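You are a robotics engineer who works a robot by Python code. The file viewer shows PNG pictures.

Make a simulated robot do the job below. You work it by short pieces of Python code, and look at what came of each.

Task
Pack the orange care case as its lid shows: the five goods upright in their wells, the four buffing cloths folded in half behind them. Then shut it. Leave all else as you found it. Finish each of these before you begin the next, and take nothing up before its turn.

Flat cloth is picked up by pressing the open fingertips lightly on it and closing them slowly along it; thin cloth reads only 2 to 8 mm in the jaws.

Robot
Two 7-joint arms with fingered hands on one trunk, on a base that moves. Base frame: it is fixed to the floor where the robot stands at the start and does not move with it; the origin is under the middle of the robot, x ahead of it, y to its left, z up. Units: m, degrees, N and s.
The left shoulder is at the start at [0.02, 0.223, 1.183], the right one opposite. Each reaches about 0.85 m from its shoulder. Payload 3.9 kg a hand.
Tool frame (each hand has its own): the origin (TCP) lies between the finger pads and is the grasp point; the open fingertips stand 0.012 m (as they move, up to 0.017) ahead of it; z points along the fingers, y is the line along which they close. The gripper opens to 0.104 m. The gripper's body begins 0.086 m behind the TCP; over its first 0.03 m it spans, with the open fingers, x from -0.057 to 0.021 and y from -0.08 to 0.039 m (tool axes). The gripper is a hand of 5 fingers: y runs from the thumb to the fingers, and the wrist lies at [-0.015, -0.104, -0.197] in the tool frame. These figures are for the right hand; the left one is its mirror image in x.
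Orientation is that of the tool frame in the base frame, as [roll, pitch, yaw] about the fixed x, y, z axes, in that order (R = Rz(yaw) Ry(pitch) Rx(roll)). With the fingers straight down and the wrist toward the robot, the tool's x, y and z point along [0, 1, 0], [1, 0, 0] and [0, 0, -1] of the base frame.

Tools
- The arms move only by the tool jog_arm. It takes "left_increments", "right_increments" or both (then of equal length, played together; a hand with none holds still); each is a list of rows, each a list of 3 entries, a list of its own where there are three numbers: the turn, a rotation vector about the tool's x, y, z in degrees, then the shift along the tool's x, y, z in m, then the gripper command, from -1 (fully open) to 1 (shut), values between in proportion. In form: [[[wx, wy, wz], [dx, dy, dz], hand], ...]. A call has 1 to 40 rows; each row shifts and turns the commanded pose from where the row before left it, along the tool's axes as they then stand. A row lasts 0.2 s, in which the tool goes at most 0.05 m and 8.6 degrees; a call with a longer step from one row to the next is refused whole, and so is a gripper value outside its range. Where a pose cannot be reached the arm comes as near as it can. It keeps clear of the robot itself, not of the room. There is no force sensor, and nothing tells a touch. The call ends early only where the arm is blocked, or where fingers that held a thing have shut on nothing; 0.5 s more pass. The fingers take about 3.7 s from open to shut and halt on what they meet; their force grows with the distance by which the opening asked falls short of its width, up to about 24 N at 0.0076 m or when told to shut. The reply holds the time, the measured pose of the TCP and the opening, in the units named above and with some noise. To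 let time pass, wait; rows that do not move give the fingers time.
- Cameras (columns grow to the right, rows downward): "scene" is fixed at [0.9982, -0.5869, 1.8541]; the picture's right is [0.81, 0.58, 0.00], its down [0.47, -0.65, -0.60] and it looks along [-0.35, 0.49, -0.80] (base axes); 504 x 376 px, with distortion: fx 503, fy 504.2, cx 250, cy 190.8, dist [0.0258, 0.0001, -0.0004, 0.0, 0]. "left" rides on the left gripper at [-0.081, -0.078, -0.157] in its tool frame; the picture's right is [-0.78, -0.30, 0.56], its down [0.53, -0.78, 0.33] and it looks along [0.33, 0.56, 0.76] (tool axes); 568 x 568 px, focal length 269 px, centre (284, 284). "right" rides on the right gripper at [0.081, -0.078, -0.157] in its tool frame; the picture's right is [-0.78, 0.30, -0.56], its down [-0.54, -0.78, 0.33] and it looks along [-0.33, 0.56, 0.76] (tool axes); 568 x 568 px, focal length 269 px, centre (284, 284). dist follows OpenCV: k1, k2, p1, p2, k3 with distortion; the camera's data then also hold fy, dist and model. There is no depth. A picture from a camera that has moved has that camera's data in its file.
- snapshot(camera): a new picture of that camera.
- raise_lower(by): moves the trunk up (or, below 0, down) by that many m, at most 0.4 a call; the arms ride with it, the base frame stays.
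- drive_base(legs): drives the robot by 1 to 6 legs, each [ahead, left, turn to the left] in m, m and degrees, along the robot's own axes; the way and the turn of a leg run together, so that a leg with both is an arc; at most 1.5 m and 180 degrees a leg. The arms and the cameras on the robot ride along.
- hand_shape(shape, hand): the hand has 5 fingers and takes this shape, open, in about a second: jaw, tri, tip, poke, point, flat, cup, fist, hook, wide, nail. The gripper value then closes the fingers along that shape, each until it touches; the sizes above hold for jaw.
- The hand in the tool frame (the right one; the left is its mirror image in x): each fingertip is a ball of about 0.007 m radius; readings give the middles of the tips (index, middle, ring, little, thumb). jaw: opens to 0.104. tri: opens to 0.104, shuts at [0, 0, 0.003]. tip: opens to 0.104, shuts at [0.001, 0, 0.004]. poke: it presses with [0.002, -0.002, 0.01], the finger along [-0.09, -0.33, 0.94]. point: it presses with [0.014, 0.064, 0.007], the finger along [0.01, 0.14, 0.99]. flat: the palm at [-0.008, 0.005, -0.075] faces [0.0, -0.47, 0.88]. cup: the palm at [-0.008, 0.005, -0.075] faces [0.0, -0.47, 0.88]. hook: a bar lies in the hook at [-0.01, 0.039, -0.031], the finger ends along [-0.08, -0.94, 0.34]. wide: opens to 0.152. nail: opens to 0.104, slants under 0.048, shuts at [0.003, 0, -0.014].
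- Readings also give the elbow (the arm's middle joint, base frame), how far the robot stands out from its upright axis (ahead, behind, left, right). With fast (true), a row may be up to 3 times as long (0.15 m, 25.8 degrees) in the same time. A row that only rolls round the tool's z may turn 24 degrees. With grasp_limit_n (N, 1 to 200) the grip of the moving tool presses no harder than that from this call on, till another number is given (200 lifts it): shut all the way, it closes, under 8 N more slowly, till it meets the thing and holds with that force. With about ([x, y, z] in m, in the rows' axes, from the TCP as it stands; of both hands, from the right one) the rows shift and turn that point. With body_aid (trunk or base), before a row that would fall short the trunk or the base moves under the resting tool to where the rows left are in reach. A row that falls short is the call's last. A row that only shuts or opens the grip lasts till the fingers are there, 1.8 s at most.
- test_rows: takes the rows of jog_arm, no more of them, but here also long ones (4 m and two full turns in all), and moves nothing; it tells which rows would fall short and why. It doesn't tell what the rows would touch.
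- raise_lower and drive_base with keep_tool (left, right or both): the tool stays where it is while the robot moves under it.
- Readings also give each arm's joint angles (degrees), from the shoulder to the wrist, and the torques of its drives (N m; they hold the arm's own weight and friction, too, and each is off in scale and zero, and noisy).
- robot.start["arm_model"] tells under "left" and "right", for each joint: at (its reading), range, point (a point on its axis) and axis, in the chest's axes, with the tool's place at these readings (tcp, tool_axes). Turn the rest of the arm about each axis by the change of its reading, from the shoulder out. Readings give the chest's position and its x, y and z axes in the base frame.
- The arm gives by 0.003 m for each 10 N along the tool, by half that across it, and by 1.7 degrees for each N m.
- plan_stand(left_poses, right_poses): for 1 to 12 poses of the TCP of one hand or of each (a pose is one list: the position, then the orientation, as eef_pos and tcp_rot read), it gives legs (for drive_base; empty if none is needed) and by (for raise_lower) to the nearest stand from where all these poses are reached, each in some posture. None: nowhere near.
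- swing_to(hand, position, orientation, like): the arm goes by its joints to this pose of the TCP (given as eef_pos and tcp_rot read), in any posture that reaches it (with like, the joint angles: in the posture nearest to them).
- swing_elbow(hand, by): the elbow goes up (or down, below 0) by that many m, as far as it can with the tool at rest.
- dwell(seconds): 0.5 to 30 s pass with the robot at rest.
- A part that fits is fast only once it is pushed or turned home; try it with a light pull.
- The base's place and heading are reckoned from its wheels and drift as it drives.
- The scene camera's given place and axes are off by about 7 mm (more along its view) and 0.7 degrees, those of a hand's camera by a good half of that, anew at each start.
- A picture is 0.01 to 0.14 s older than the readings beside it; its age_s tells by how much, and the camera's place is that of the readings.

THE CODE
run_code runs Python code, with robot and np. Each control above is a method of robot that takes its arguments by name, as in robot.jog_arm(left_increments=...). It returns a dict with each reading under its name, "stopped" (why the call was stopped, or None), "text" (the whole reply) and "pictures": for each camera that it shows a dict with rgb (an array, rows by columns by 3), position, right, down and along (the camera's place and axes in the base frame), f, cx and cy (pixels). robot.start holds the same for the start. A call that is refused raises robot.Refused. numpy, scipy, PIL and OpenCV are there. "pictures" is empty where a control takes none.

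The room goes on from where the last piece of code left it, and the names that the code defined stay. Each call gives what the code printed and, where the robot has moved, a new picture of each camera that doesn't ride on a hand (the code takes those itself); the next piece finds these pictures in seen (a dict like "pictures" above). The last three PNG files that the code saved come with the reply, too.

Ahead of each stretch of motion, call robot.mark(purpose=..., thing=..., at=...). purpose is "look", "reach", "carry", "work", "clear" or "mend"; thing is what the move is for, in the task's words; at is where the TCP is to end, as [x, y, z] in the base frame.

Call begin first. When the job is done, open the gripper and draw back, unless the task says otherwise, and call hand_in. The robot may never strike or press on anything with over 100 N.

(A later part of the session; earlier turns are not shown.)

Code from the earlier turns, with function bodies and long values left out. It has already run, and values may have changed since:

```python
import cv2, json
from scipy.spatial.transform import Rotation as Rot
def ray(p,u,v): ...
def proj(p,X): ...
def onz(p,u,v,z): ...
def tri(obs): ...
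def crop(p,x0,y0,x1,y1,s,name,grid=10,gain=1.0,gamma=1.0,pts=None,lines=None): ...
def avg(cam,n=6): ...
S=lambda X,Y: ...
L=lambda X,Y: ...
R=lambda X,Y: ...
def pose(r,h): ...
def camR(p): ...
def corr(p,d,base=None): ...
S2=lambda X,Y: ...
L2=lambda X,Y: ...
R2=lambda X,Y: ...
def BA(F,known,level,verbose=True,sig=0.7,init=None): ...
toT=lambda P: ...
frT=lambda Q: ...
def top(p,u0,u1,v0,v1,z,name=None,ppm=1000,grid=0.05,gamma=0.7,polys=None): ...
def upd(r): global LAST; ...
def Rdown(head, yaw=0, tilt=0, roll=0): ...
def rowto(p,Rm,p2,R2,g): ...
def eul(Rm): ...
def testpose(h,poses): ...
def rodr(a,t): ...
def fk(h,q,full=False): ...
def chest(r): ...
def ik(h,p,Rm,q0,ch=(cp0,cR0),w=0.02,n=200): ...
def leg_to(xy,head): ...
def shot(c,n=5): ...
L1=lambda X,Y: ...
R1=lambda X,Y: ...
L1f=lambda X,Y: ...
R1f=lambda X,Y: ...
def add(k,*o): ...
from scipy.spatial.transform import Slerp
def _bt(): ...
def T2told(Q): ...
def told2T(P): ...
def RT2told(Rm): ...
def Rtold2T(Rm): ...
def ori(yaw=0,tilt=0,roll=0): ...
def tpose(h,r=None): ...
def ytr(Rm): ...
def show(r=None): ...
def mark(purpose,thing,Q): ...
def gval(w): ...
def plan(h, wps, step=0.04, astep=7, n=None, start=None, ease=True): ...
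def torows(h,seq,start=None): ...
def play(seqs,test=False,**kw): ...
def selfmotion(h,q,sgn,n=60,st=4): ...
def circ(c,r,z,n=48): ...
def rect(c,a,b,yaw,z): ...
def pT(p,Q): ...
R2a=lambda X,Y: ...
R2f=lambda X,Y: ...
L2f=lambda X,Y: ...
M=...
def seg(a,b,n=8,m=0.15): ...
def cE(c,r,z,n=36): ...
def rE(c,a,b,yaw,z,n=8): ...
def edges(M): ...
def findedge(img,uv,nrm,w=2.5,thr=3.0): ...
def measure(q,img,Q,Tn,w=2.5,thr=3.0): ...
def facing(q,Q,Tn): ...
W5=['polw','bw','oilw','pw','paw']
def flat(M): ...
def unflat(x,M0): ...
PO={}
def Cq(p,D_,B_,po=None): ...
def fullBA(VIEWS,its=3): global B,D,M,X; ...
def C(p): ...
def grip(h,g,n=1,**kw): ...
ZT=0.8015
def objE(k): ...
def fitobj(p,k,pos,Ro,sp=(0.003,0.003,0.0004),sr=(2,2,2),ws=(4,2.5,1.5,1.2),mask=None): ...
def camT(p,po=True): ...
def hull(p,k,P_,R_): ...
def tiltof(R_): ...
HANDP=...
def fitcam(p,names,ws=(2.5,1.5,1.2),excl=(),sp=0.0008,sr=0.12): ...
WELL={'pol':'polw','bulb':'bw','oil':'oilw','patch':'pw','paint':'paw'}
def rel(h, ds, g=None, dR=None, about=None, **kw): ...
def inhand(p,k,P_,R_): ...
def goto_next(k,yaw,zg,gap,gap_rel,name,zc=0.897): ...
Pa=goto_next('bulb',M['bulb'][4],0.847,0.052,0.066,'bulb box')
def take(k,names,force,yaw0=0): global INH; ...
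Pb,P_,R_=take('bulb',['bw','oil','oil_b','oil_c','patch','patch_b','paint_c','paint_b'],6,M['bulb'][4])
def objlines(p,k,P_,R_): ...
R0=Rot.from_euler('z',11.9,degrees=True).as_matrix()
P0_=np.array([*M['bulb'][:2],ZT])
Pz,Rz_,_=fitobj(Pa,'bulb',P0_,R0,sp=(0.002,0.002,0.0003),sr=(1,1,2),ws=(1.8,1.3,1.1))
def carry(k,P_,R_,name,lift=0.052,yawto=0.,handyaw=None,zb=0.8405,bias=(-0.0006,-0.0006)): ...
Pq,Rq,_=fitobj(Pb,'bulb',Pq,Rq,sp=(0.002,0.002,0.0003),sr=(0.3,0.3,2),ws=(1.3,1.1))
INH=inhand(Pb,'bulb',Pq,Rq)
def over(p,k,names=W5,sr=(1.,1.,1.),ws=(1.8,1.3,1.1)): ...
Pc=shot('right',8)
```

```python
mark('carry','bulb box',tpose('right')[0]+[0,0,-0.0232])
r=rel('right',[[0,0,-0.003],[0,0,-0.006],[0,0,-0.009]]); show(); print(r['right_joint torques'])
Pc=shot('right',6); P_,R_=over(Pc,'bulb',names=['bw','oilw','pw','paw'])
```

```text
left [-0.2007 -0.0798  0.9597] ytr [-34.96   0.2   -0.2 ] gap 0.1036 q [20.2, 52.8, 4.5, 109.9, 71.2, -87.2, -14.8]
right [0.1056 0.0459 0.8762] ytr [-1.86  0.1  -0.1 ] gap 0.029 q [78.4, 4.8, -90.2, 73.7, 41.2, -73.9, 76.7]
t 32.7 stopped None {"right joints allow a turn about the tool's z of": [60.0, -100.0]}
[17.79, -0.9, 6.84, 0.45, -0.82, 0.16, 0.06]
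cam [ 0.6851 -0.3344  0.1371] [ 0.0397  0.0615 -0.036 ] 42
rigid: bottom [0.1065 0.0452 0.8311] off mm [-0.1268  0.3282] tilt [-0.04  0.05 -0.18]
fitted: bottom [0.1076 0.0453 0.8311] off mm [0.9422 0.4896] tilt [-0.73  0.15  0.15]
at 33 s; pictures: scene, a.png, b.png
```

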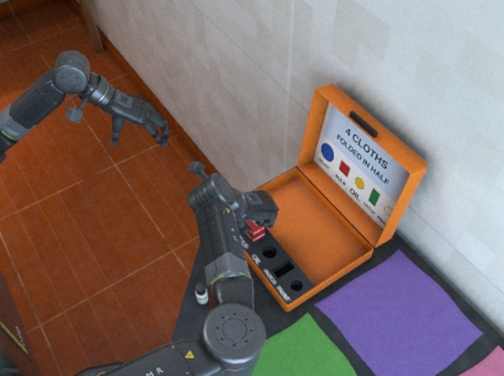

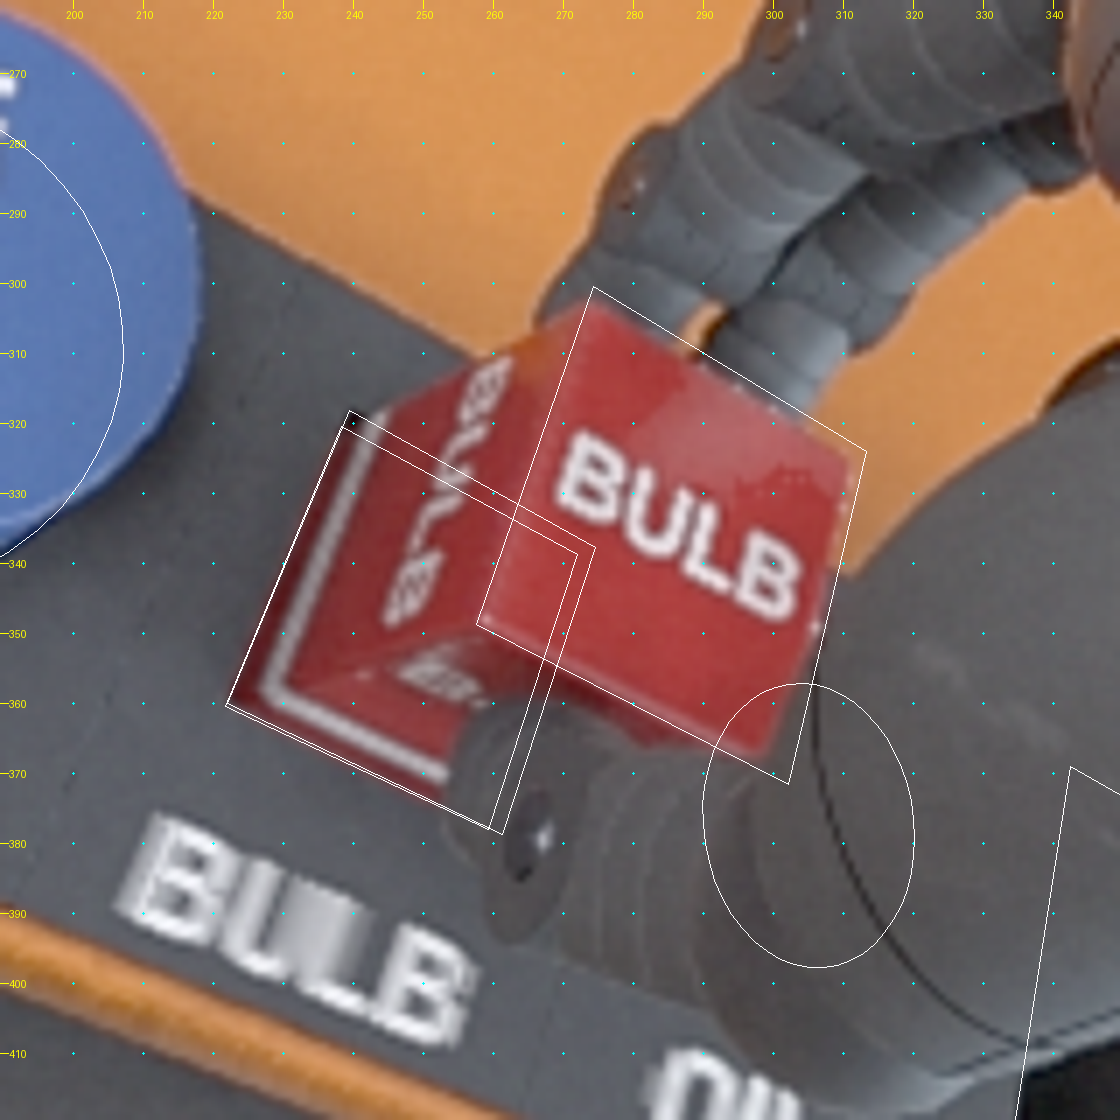

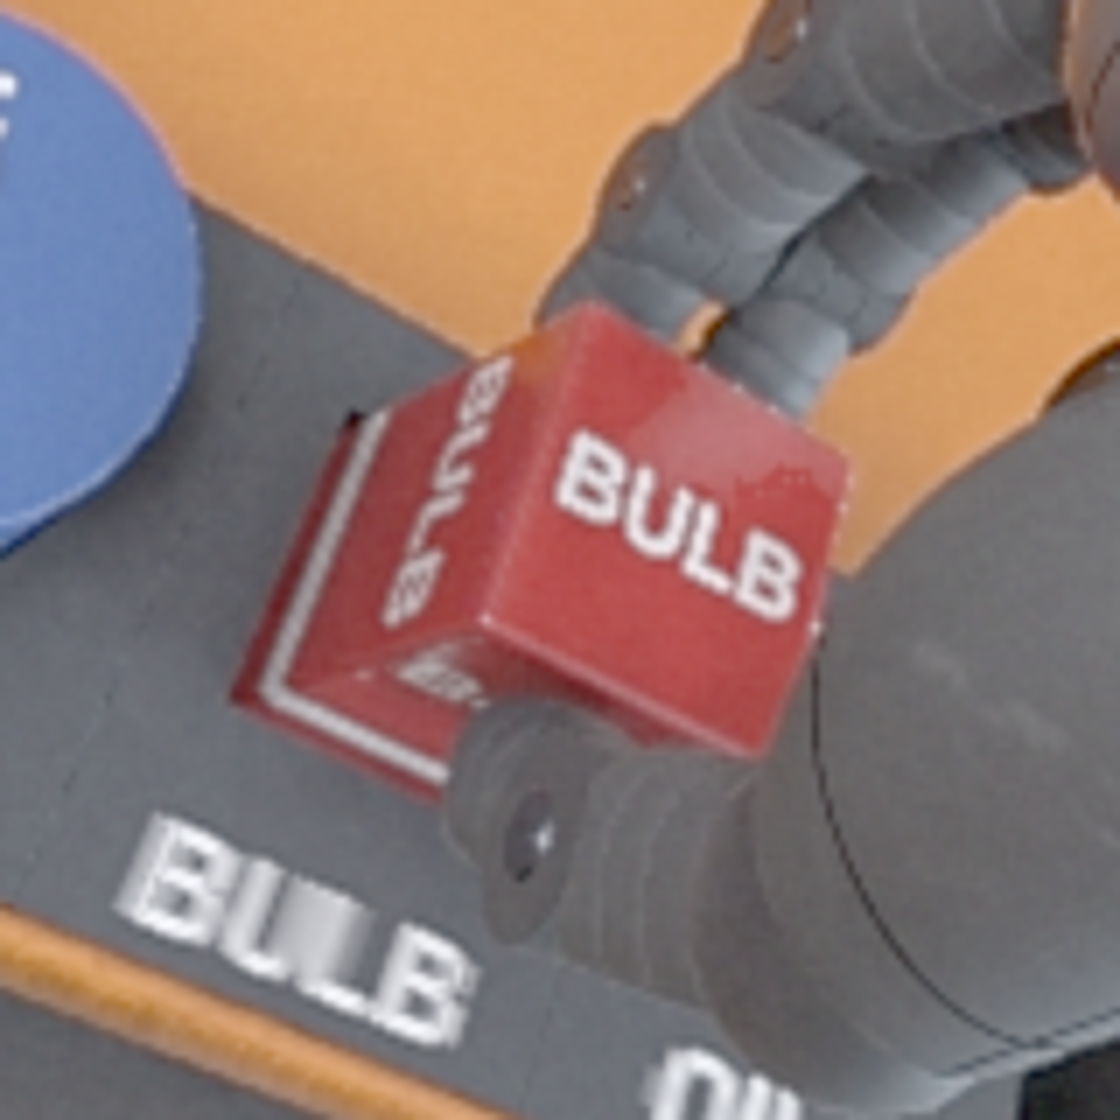

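```python
def shift(pa,pb,box):
    x0,y0,x1,y1=box; A=cv2.cvtColor(pa['rgb'],cv2.COLOR_RGB2GRAY).astype(np.float32); B_=cv2.cvtColor(pb['rgb'],cv2.COLOR_RGB2GRAY).astype(np.float32)
    up=lambda a:cv2.resize(a,None,fx=8,fy=8,interpolation=cv2.INTER_CUBIC)
    m=cv2.matchTemplate(up(B_[y0-8:y1+8,x0-8:x1+8]),up(A[y0:y1,x0:x1]),cv2.TM_CCOEFF_NORMED); _,v,_,l=cv2.minMaxLoc(m); return np.array(l)/8-8,round(v,2)
z0=tpose('right')[0][2]
r=rel('right',[[0,0,-0.006],[0,0,-0.012],[0,0,-0.0158]]); show(); print(r['right_joint torques'],'went',tpose('right')[0][2]-z0)
Pd=shot('right',6); print(shift(Pc,Pd,(268,318,304,350))); P_,R_=over(Pd,'bulb',names=['bw','oilw','pw','paw'])
```

```text
left [-0.2006 -0.0801  0.9599] ytr [-34.96   0.2   -0.2 ] gap 0.1036 q [20.2, 52.8, 4.5, 109.9, 71.2, -87.2, -14.8]
right [0.1062 0.0465 0.8616] ytr [-1.86  0.2  -0.1 ] gap 0.029 q [76.9, 4.5, -90.8, 72.5, 39.8, -72.5, 77.0]
t 33.7 stopped None {"right joints allow a turn about the tool's z of": [60.0, -100.0]}
[16.76, -0.67, 5.99, 0.31, -0.45, 0.11, -0.01] went -0.014599999999999946
(array([0.75, 0.  ]), 0.99)
cam [ 0.151  -0.5897  0.2237] [ 0.0641  0.0138 -0.0261] 24
rigid: bottom [0.1064 0.0458 0.8162] off mm [-0.2335  0.9507] tilt [ 0.01 -0.06 -0.18]
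fitted: bottom [0.1071 0.0453 0.8162] off mm [0.4058 0.4053] tilt [0.19 0.83 0.25]
at 34 s; pictures: scene, a.png, b.png
```

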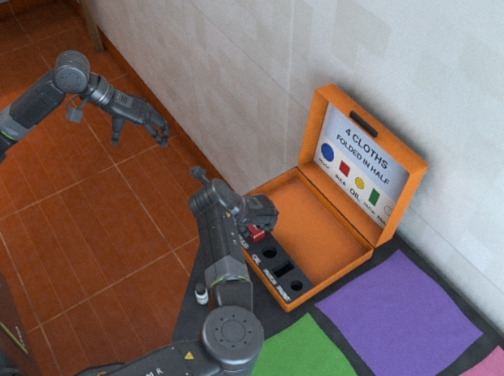

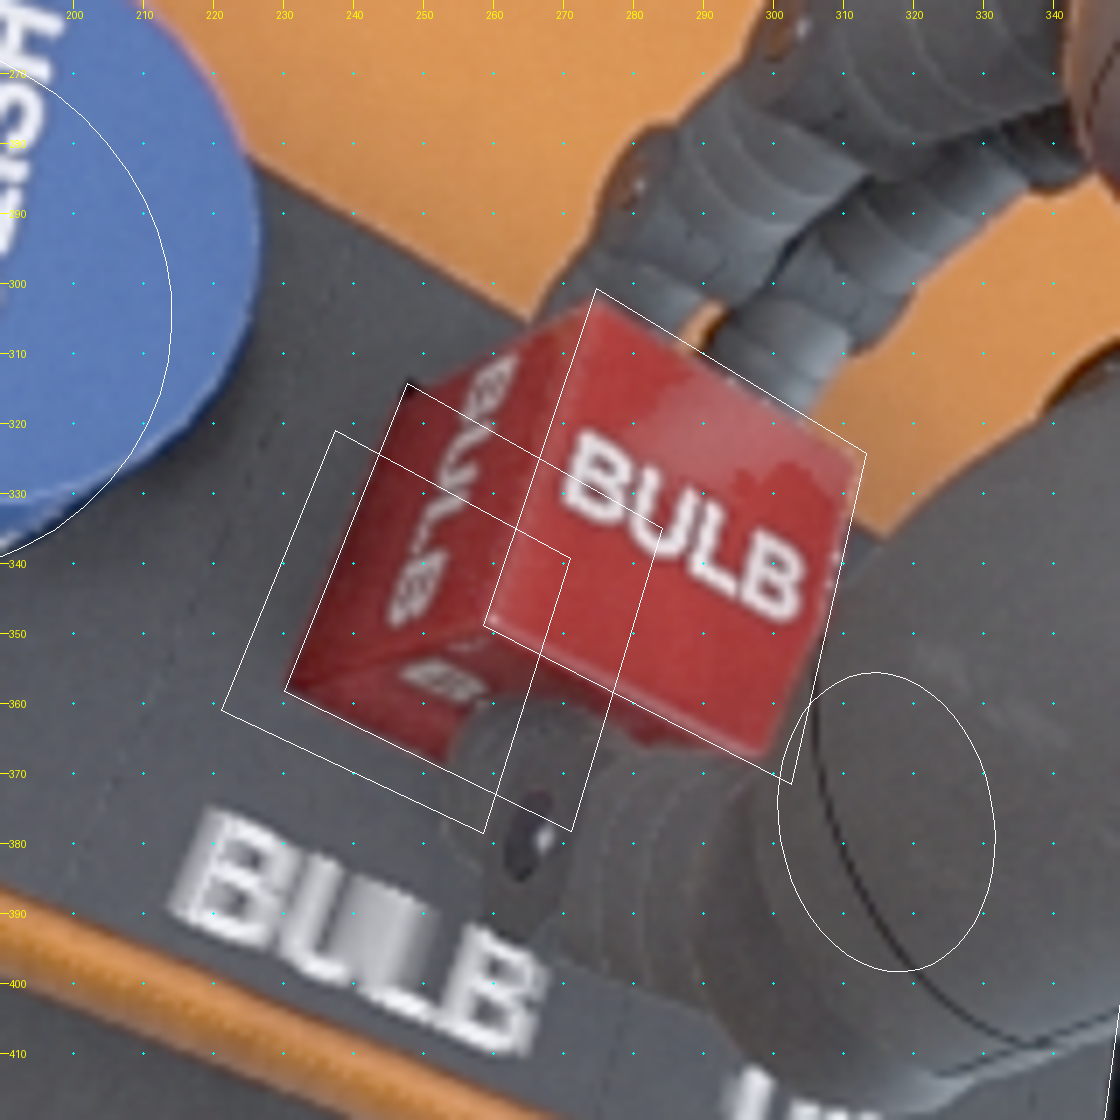

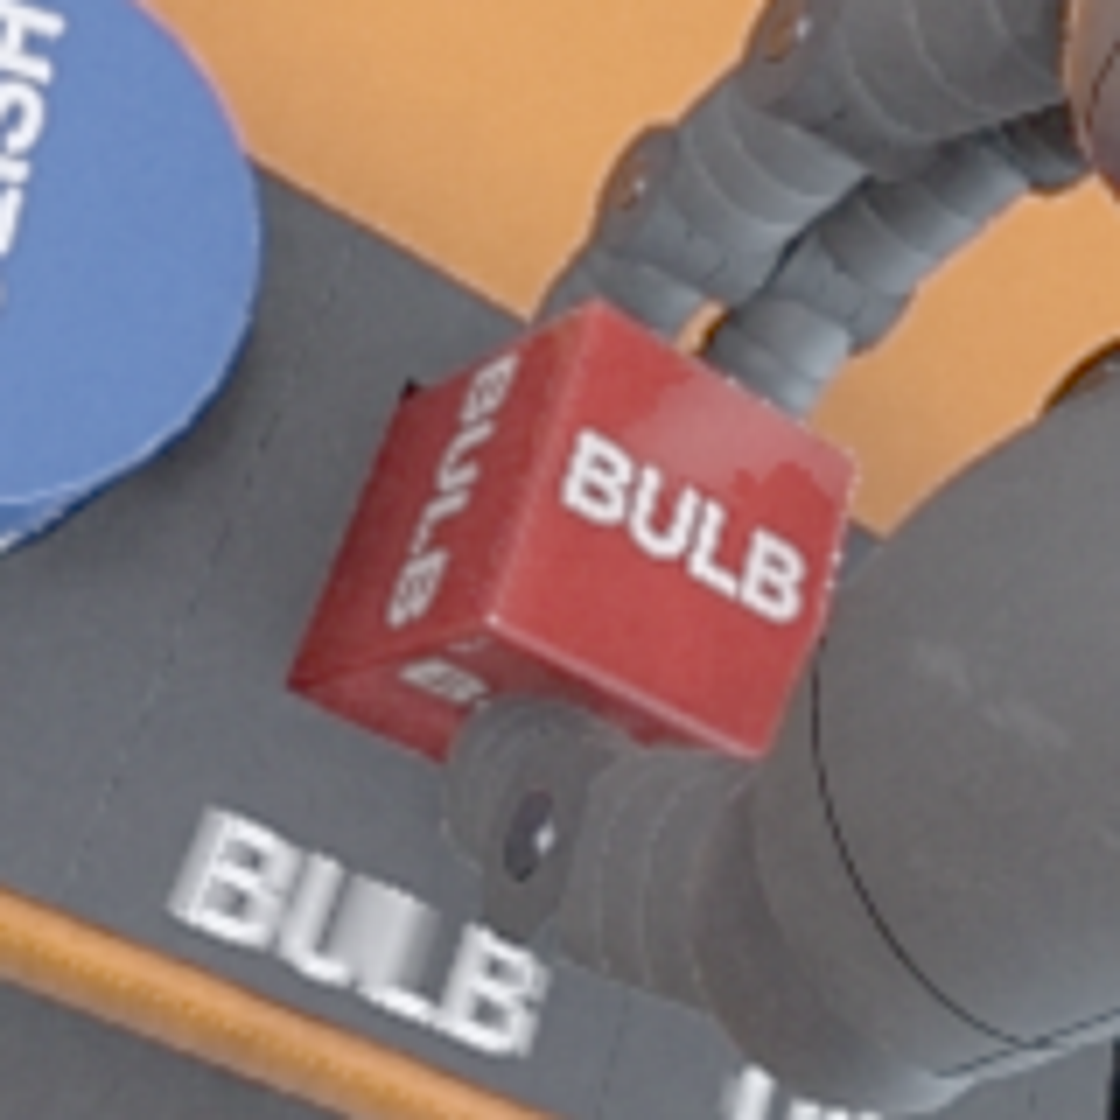

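```python
def goto_next(k,yaw,zg,gap,gap_rel,name,zc=0.897,dy=0.0018):
    tp,tR=tpose('right'); c=np.array(M[k][:2])+dy*ori(yaw)[:2,1]; g0=gval(gap_rel); g=gval(gap)
    mark('clear','goods in their wells',tp+[0,0,0.03])
    grip('right',g0)
    a=np.array([tp[0],tp[1],zc]); b=np.array([c[0],c[1],zc]); dirn=(b-a)/np.linalg.norm(b-a)
    s=plan('right',[(a-[0,0,0.008],tR,g0),(a+0.025*dirn+[0,0,0.010],tR,g0),(b-0.025*dirn+[0,0,0.0],ori(yaw),g),(b-[0,0,0.022],ori(yaw),g),([c[0],c[1],zg],ori(yaw),g)],step=0.028)
    t=play({'right':s},test=True); assert 'every row' in t,t
    mark('reach',name,s[-1][0]); r=play({'right':s}); show(); print(r['right_fingertips'])
    p=shot('right',6); E=edges(M)
    crop(p,110,130,400,450,4,'a.png',gamma=0.7,lines=[pT(p,E[n][0]) for n in W5+[k,k+'_b']]); return p
Pa=goto_next('oil',4,0.839,0.048,0.05,'oil bottle',dy=0.0012)
```

```text
left [-0.2007 -0.0798  0.9597] ytr [-34.96   0.2   -0.2 ] gap 0.1036 q [20.1, 52.7, 4.5, 109.8, 71.1, -87.1, -14.9]
right [ 0.0849 -0.0547  0.839 ] ytr [ 3.94 -0.2   0.3 ] gap 0.049 q [73.0, 7.8, -94.7, 92.7, 33.9, -79.5, 86.8]
t 37.6 stopped None {"right joints allow a turn about the tool's z of": [90.0, -150.0]}
[[0.0089, 0.0307, 0.0039], [-0.0071, 0.0304, 0.0035], [-0.0249, -0.0072, -0.0565], [-0.0373, -0.0085, -0.0621], [0.0004, -0.0323, 0.0028]]
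at 38 s; pictures: scene, a.png
```

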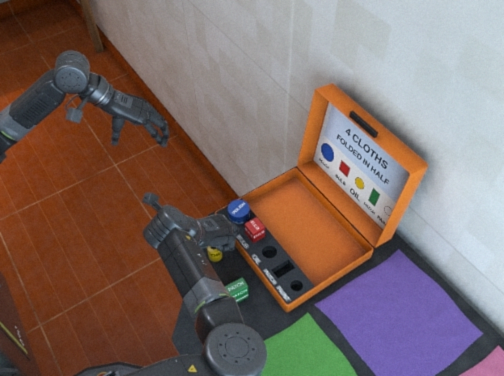

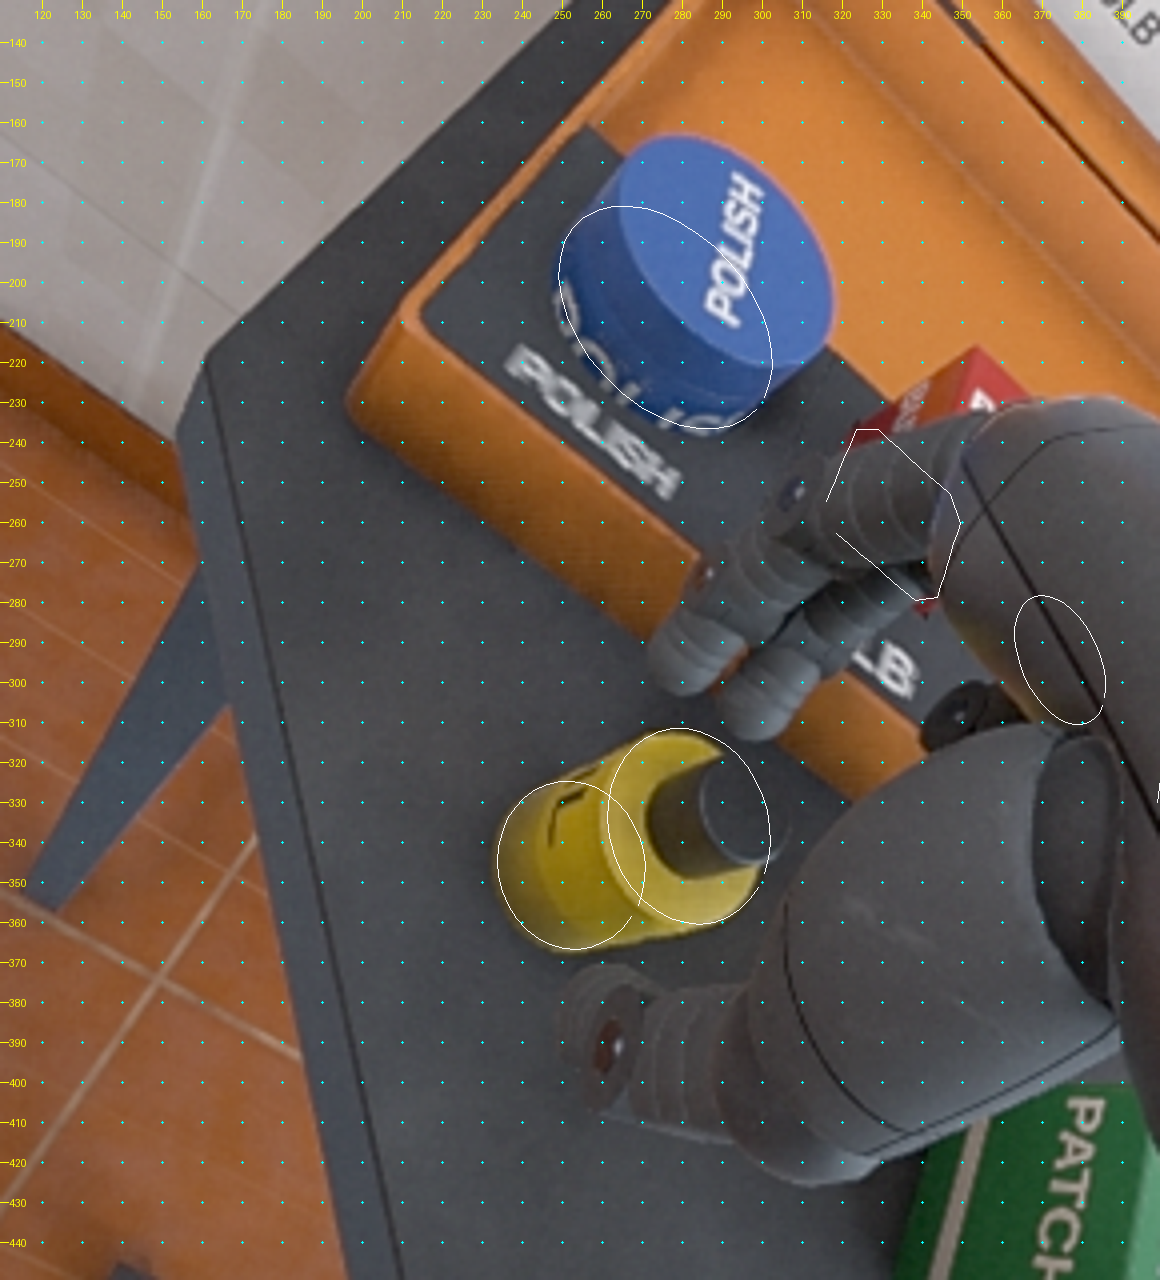

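```python
def take(k,names,force,yaw0=0,d0=(0,0),ws=(2.5,1.6,1.2)):
    global INH
    r=grip('right',1,grasp_limit_n=force); show(); print(r['right_fingertips'])
    p=shot('right',8)
    R0=Rot.from_euler('z',yaw0,degrees=True).as_matrix(); P0_=np.array([*M[k][:2],ZT])
    x,_=fitcam(p,names,excl=[HANDP,hull(p,k,P0_,R0)]); print(x[:3]*1000,np.degrees(x[3:]))
    P_,R_,ma=fitobj(p,k,P0_+[*d0,0],R0,sr=(1,1,3 if k in('bulb','patch') else 0.01),ws=ws); print('moved mm',(P_-P0_)*1000,tiltof(R_))
    INH=inhand(p,k,P_,R_)
    crop(p,190,260,350,420,7,'a.png',gamma=0.6,lines=objlines(p,k,P_,R_))
    return p,P_,R_
Pb,P_,R_=take('oil',['polw','patch','patch_b','paint_c','paint_b'],7)
```

```text
left [-0.2007 -0.0801  0.9598] ytr [-34.96   0.2   -0.2 ] gap 0.1036 q [20.0, 52.7, 4.5, 109.8, 71.1, -87.1, -14.9]
right [ 0.0848 -0.0546  0.8391] ytr [ 3.94 -0.1   0.3 ] gap 0.0238 q [73.0, 7.8, -94.7, 92.7, 33.8, -79.5, 86.8]
t 39.6 stopped None {"right joints allow a turn about the tool's z of": [90.0, -150.0]}
[[0.0085, 0.0179, 0.0044], [-0.0094, 0.0184, 0.0034], [-0.0254, -0.0074, -0.0597], [-0.0361, -0.0082, -0.0655], [0.0, -0.0221, 0.003]]
[ 0.503  -0.256  -0.0803] [ 0.0084  0.0452 -0.0301]
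moved mm [ 0.3178  0.1898 -0.0533] [-0.27  0.73  0.  ]
at 40 s; pictures: scene, a.png
```

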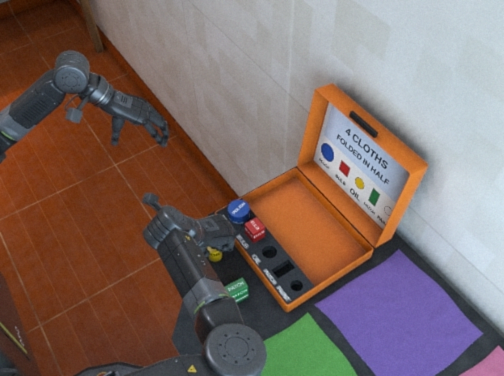

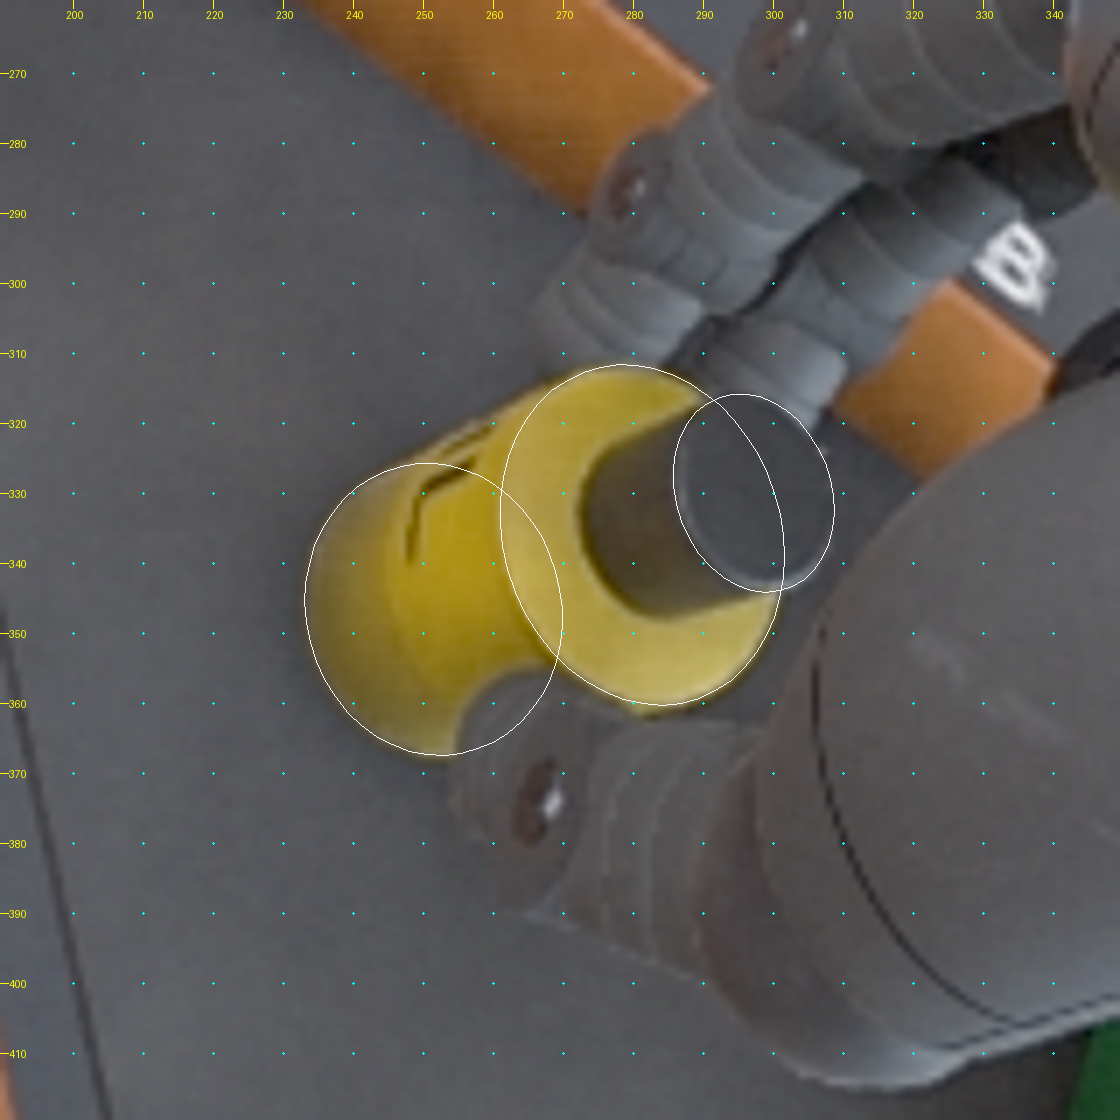

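```python
def carry(k,P_,R_,name,lift=0.052,yawto=0.,handyaw=None,zb=0.8405,bias=(-0.0005,-0.0005),via=None):
    tp,tR=tpose('right'); off=tR.T@(P_-tp); print('in tool',off)
    yaw=tiltof(R_)[2]
    Rw=Rot.from_euler('z',yawto-yaw,degrees=True).as_matrix()@tR if handyaw is None else Rot.from_euler('z',handyaw-ytr(tR)[0],degrees=True).as_matrix()@tR
    w=np.array([M[WELL[k]][0]+bias[0],M[WELL[k]][1]+bias[1],zb])-Rw@off
    a=tp+[0,0,lift]; top_=max(a[2]+0.006,w[2]+0.016); un=lambda v:v*[1,1,0]/np.linalg.norm(v[:2])
    v=(a+w)/2 if via is None else np.array([*via,0.]); v[2]=top_
    s=plan('right',[(a-[0,0,0.012],tR,1),([*(a+0.015*un(v-a))[:2],top_],tR,1),(v,Slerp([0,1],Rot.from_matrix([tR,Rw]))(0.6).as_matrix(),1),([*(w-0.015*un(w-v))[:2],top_-0.002],Rw,1),(w+[0,0,0.006],Rw,1),(w,Rw,1)],step=0.025)
    t=play({'right':s},test=True); assert 'every row' in t,t
    mark('carry',name,w); r=play({'right':s}); show()
carry('oil',P_,R_,'oil bottle',handyaw=4,via=(0.148,-0.018))
Pc=shot('right',8); P_,R_=over(Pc,'oil',names=['oilw','pw','paw'],sr=(1,1,0.01))
```

```text
in tool [-0.0006 -0.0003  0.0377]
left [-0.2007 -0.0799  0.9596] ytr [-34.96   0.2   -0.2 ] gap 0.1036 q [19.9, 52.8, 4.6, 109.8, 71.1, -87.1, -15.0]
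right [0.1643 0.045  0.8785] ytr [ 4.04 -0.1   0.3 ] gap 0.0241 q [78.6, 16.2, -90.1, 82.7, 43.4, -68.6, 70.0]
t 42.0 stopped None {"right joints allow a turn about the tool's z of": [90.0, -100.0]}
cam [-0.0233  0.0718  0.4178] [ 0.0307 -0.0216 -0.0177] 22
rigid: bottom [0.1645 0.0446 0.8401] off mm [-0.4403  0.038 ] tilt [-0.15  0.74  0.05]
fitted: bottom [0.1644 0.0446 0.84  ] off mm [-0.5756 -0.0484] tilt [0.18 0.54 0.05]
at 42 s; pictures: scene, a.png, b.png
```

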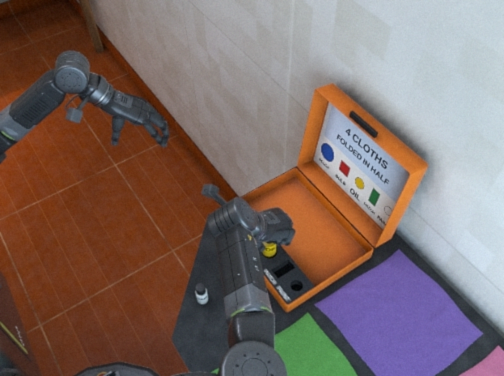

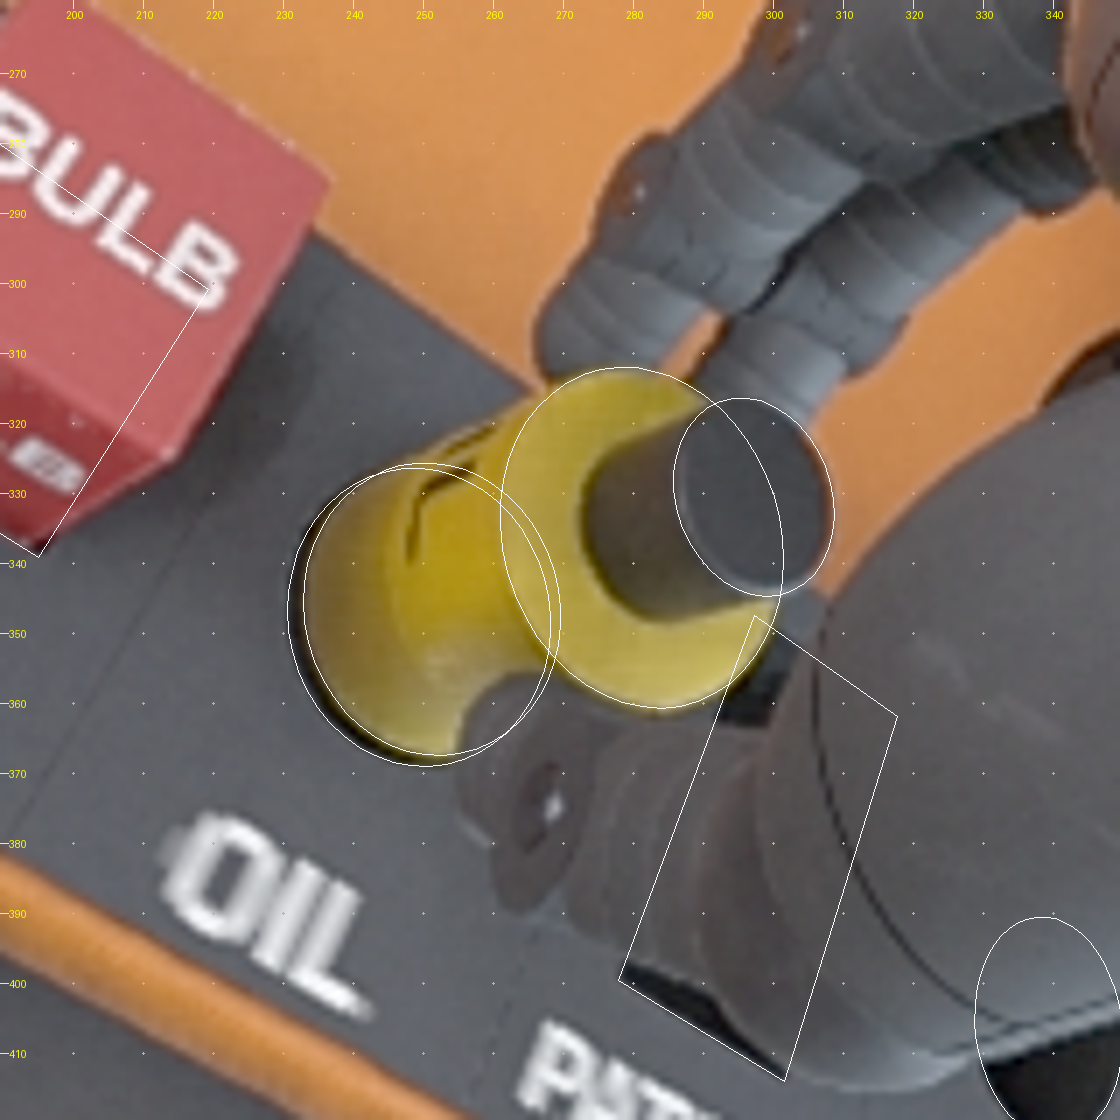

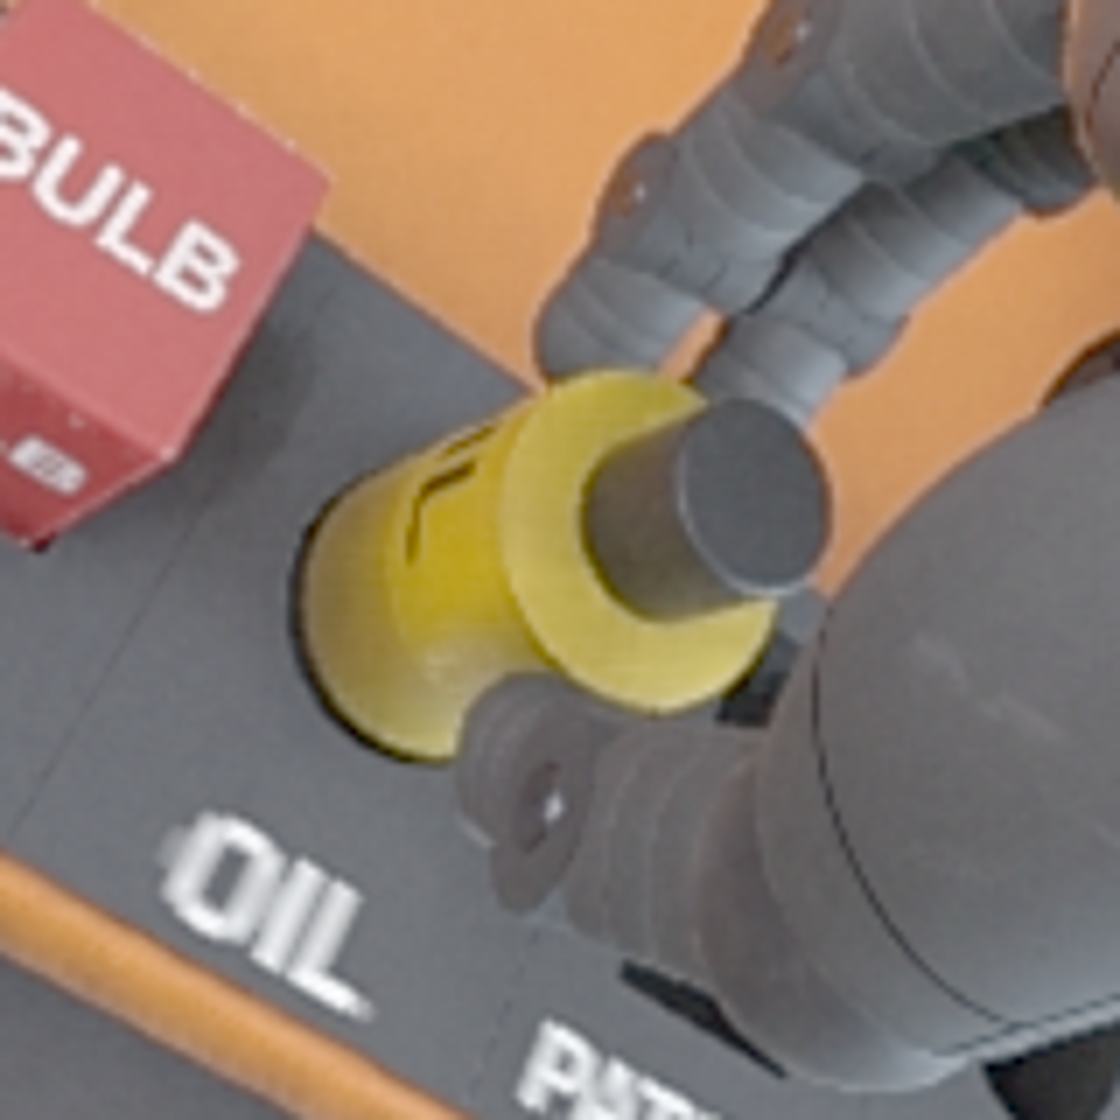

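```python
def insert(k,name,P_,d,box,Pc,dR=None):
    tp=tpose('right')[0]; tot=P_[2]-0.8165
    mark('carry',name,tp+[*d,-tot])
    r=rel('right',[[*d,-0.002],[*d,-0.0055],[*d,-0.0095]],dR=dR,about=P_); w1=tpose('right')[0][2]-tp[2]
    p=shot('right',4); sh=shift(Pc,p,box); print('went',w1,'shift',sh,r['right_joint torques'])
    if np.linalg.norm(sh[0])<0.8 and w1<-0.0085:
        rem=tot-0.0095; r=rel('right',[[0,0,-0.4*rem],[0,0,-0.8*rem],[0,0,-rem]])
        p=shot('right',6); print('went',tpose('right')[0][2]-tp[2],'of',tot,'shift',shift(Pc,p,box),r['right_joint torques'])
    show(); return p
Pd=insert('oil','oil bottle',P_,[0.0007,0.0001],(264,318,298,356),Pc)
P_,R_=over(Pd,'oil',names=['oilw','pw','paw'],sr=(1,1,0.01))
```

```text
went -0.009699999999999931 shift (array([-0.125,  0.   ]), 1.0) [17.6, -0.23, 7.17, 0.48, -0.73, 0.24, 0.1]
went -0.023799999999999932 of 0.02351464429443606 shift (array([0., 0.]), 1.0) [17.75, -0.33, 7.44, 0.4, -0.58, 0.2, 0.0]
left [-0.2006 -0.08    0.9598] ytr [-34.96   0.2   -0.2 ] gap 0.1036 q [20.0, 52.8, 4.6, 109.8, 71.1, -87.1, -15.0]
right [0.1649 0.0445 0.8547] ytr [ 3.94 -0.1   0.4 ] gap 0.0241 q [76.2, 15.8, -90.8, 81.2, 41.0, -66.6, 70.6]
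t 44.1 stopped None {"right joints allow a turn about the tool's z of": [90.0, -100.0]}
cam [ 0.0242 -0.5609  0.3101] [ 0.062  -0.0089 -0.0141] 16
rigid: bottom [0.1647 0.0444 0.8165] off mm [-0.3015 -0.2164] tilt [-0.13  0.67  0.02]
fitted: bottom [0.1644 0.0441 0.8164] off mm [-0.6138 -0.477 ] tilt [0.39 0.54 0.02]
at 44 s; pictures: scene, a.png, b.png
```

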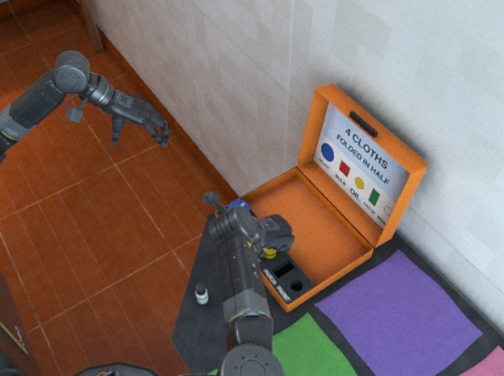

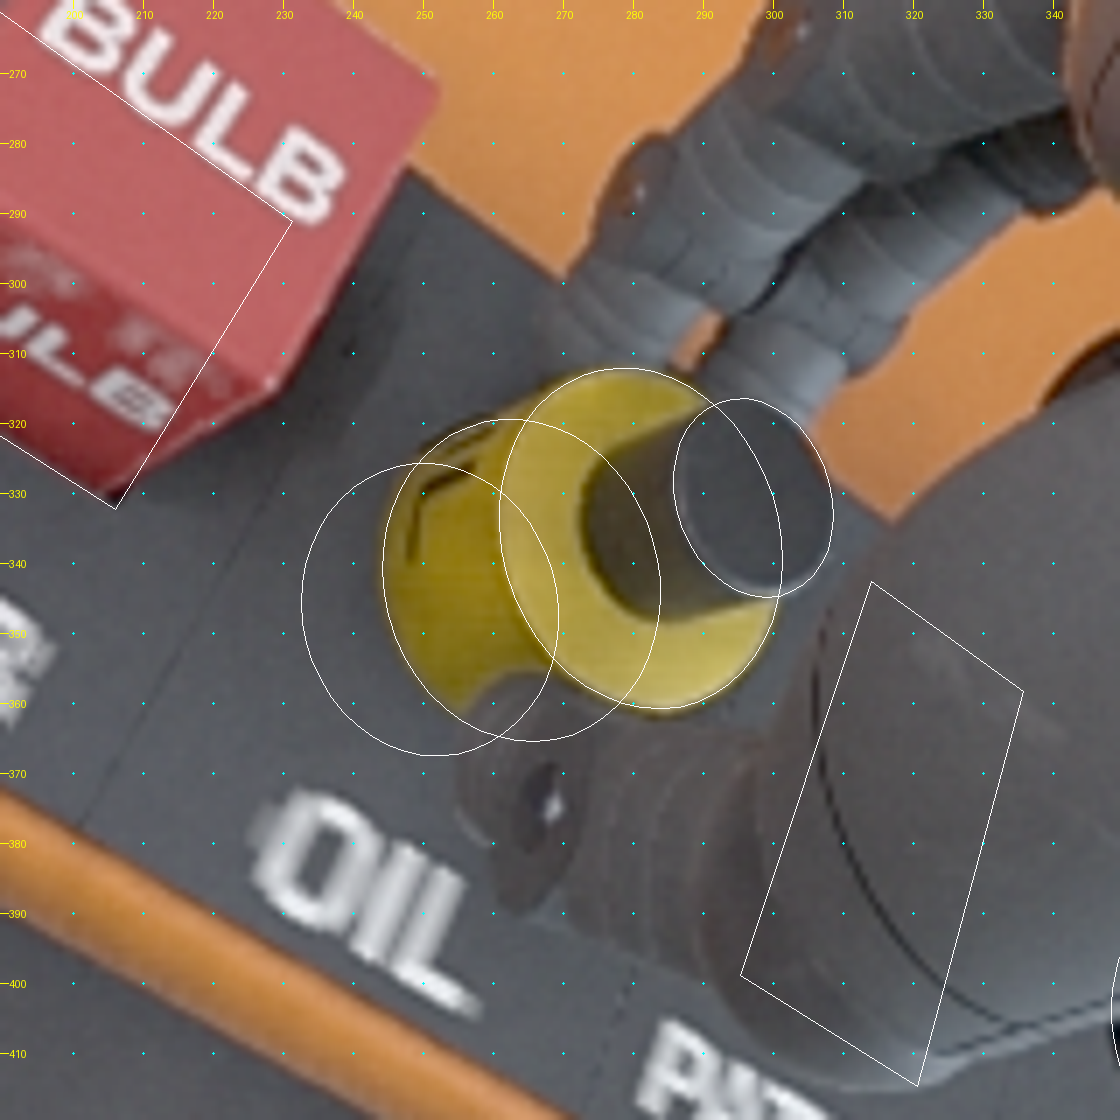

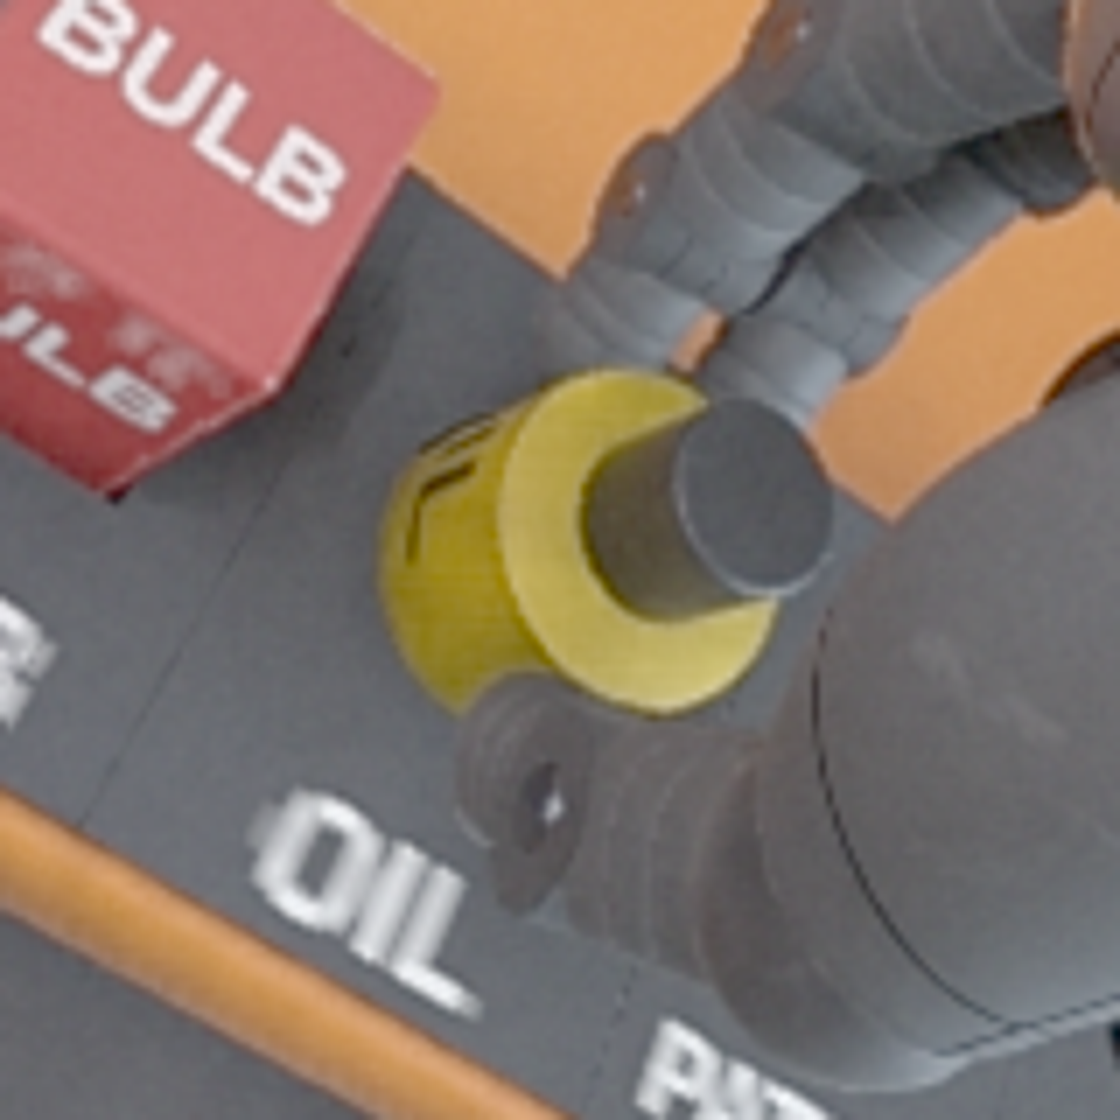

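```python
Pa=goto_next('patch',M['patch'][4],0.8455,0.063,0.048,'patch box',zc=0.902,dy=0.0022)
```

```text
left [-0.2008 -0.0801  0.9598] ytr [-34.96   0.2   -0.2 ] gap 0.1036 q [20.1, 52.8, 4.6, 109.7, 71.2, -87.1, -15.0]
right [ 0.2035 -0.0683  0.846 ] ytr [-4.86 -0.   -0.2 ] gap 0.0637 q [73.7, 25.7, -95.2, 109.0, 32.8, -83.8, 92.9]
t 48.2 stopped None {"right joints allow a turn about the tool's z of": [100.0, -70.0]}
[[0.0095, 0.0381, 0.0041], [-0.0089, 0.0374, 0.0041], [-0.0257, -0.0078, -0.0551], [-0.0362, -0.0087, -0.062], [-0.0001, -0.0403, 0.0038]]
at 48 s; pictures: scene, a.png
```

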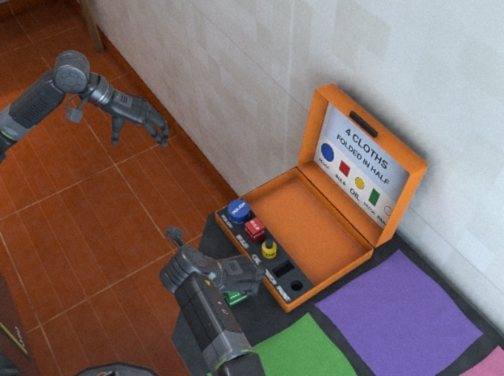

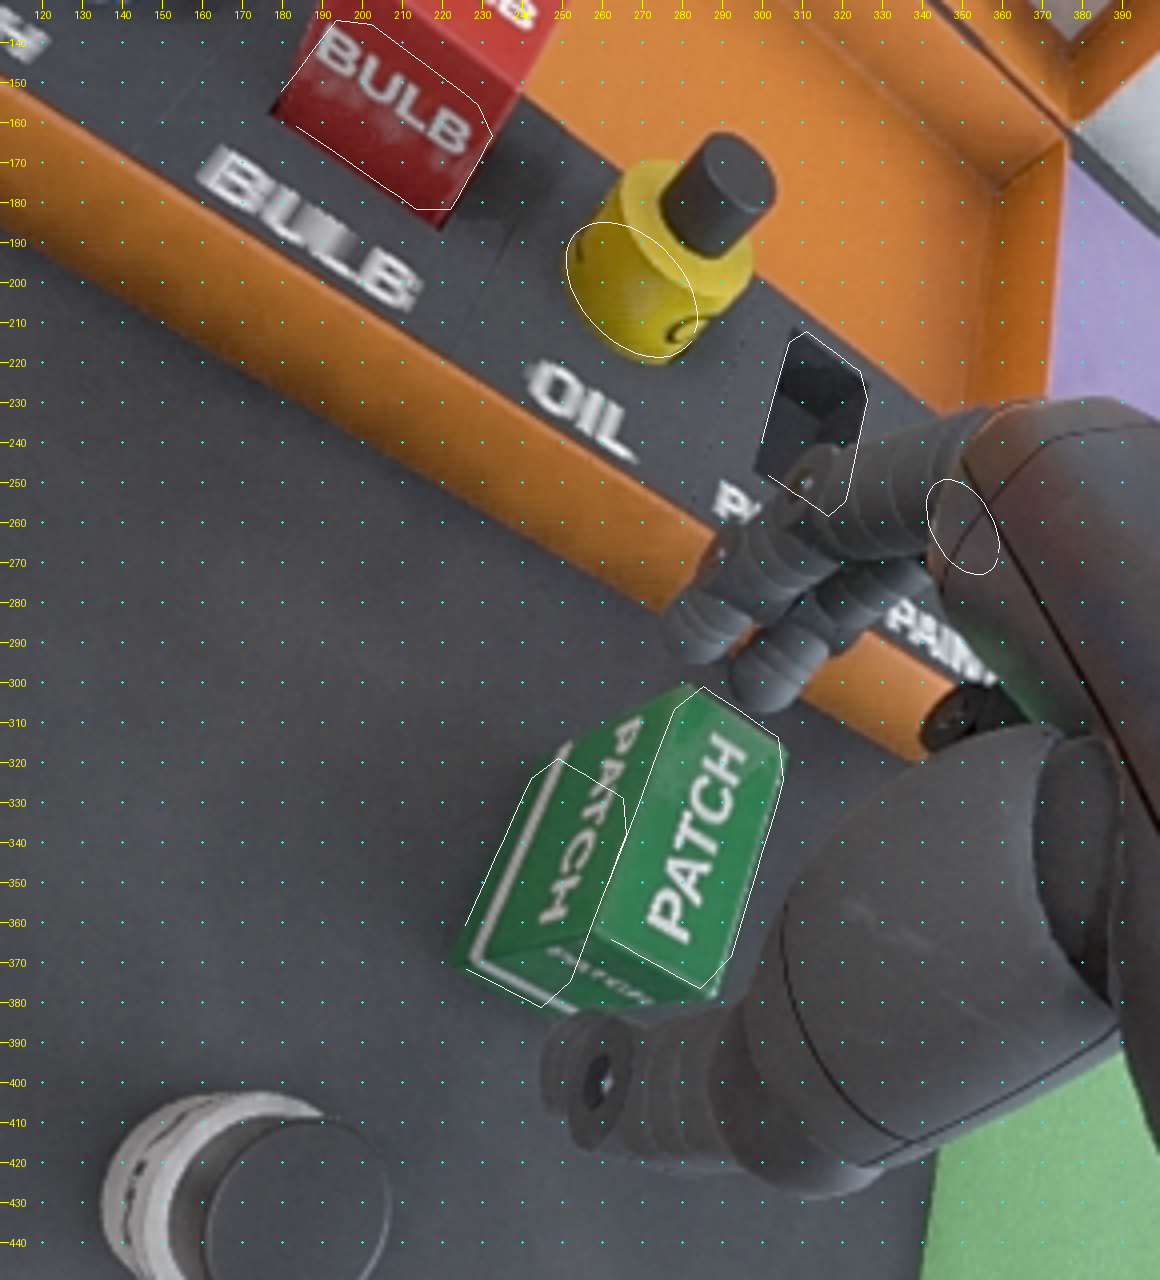

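```python
Pb,P_,R_=take('patch',['pw','paint_c','paint_b','paint'],6,M['patch'][4],ws=(1.8,1.4,1.1))
```

```text
left [-0.2006 -0.08    0.9598] ytr [-34.96   0.2   -0.2 ] gap 0.1036 q [20.1, 52.8, 4.6, 109.7, 71.2, -87.1, -15.0]
right [ 0.2035 -0.0684  0.8459] ytr [-4.86 -0.   -0.2 ] gap 0.0403 q [73.7, 25.7, -95.2, 109.0, 32.8, -83.9, 92.9]
t 50.0 stopped None {"right joints allow a turn about the tool's z of": [100.0, -70.0]}
[[0.0079, 0.0248, 0.0041], [-0.0087, 0.0256, 0.0037], [-0.0255, -0.0061, -0.059], [-0.0362, -0.0081, -0.0648], [-0.0001, -0.0322, 0.0028]]
[ 0.1508 -0.0913 -0.2636] [ 0.0429  0.0507 -0.0755]
moved mm [-0.0048 -1.0746 -0.1395] [ 0.38  1.24 -5.78]
at 50 s; pictures: scene, a.png
```

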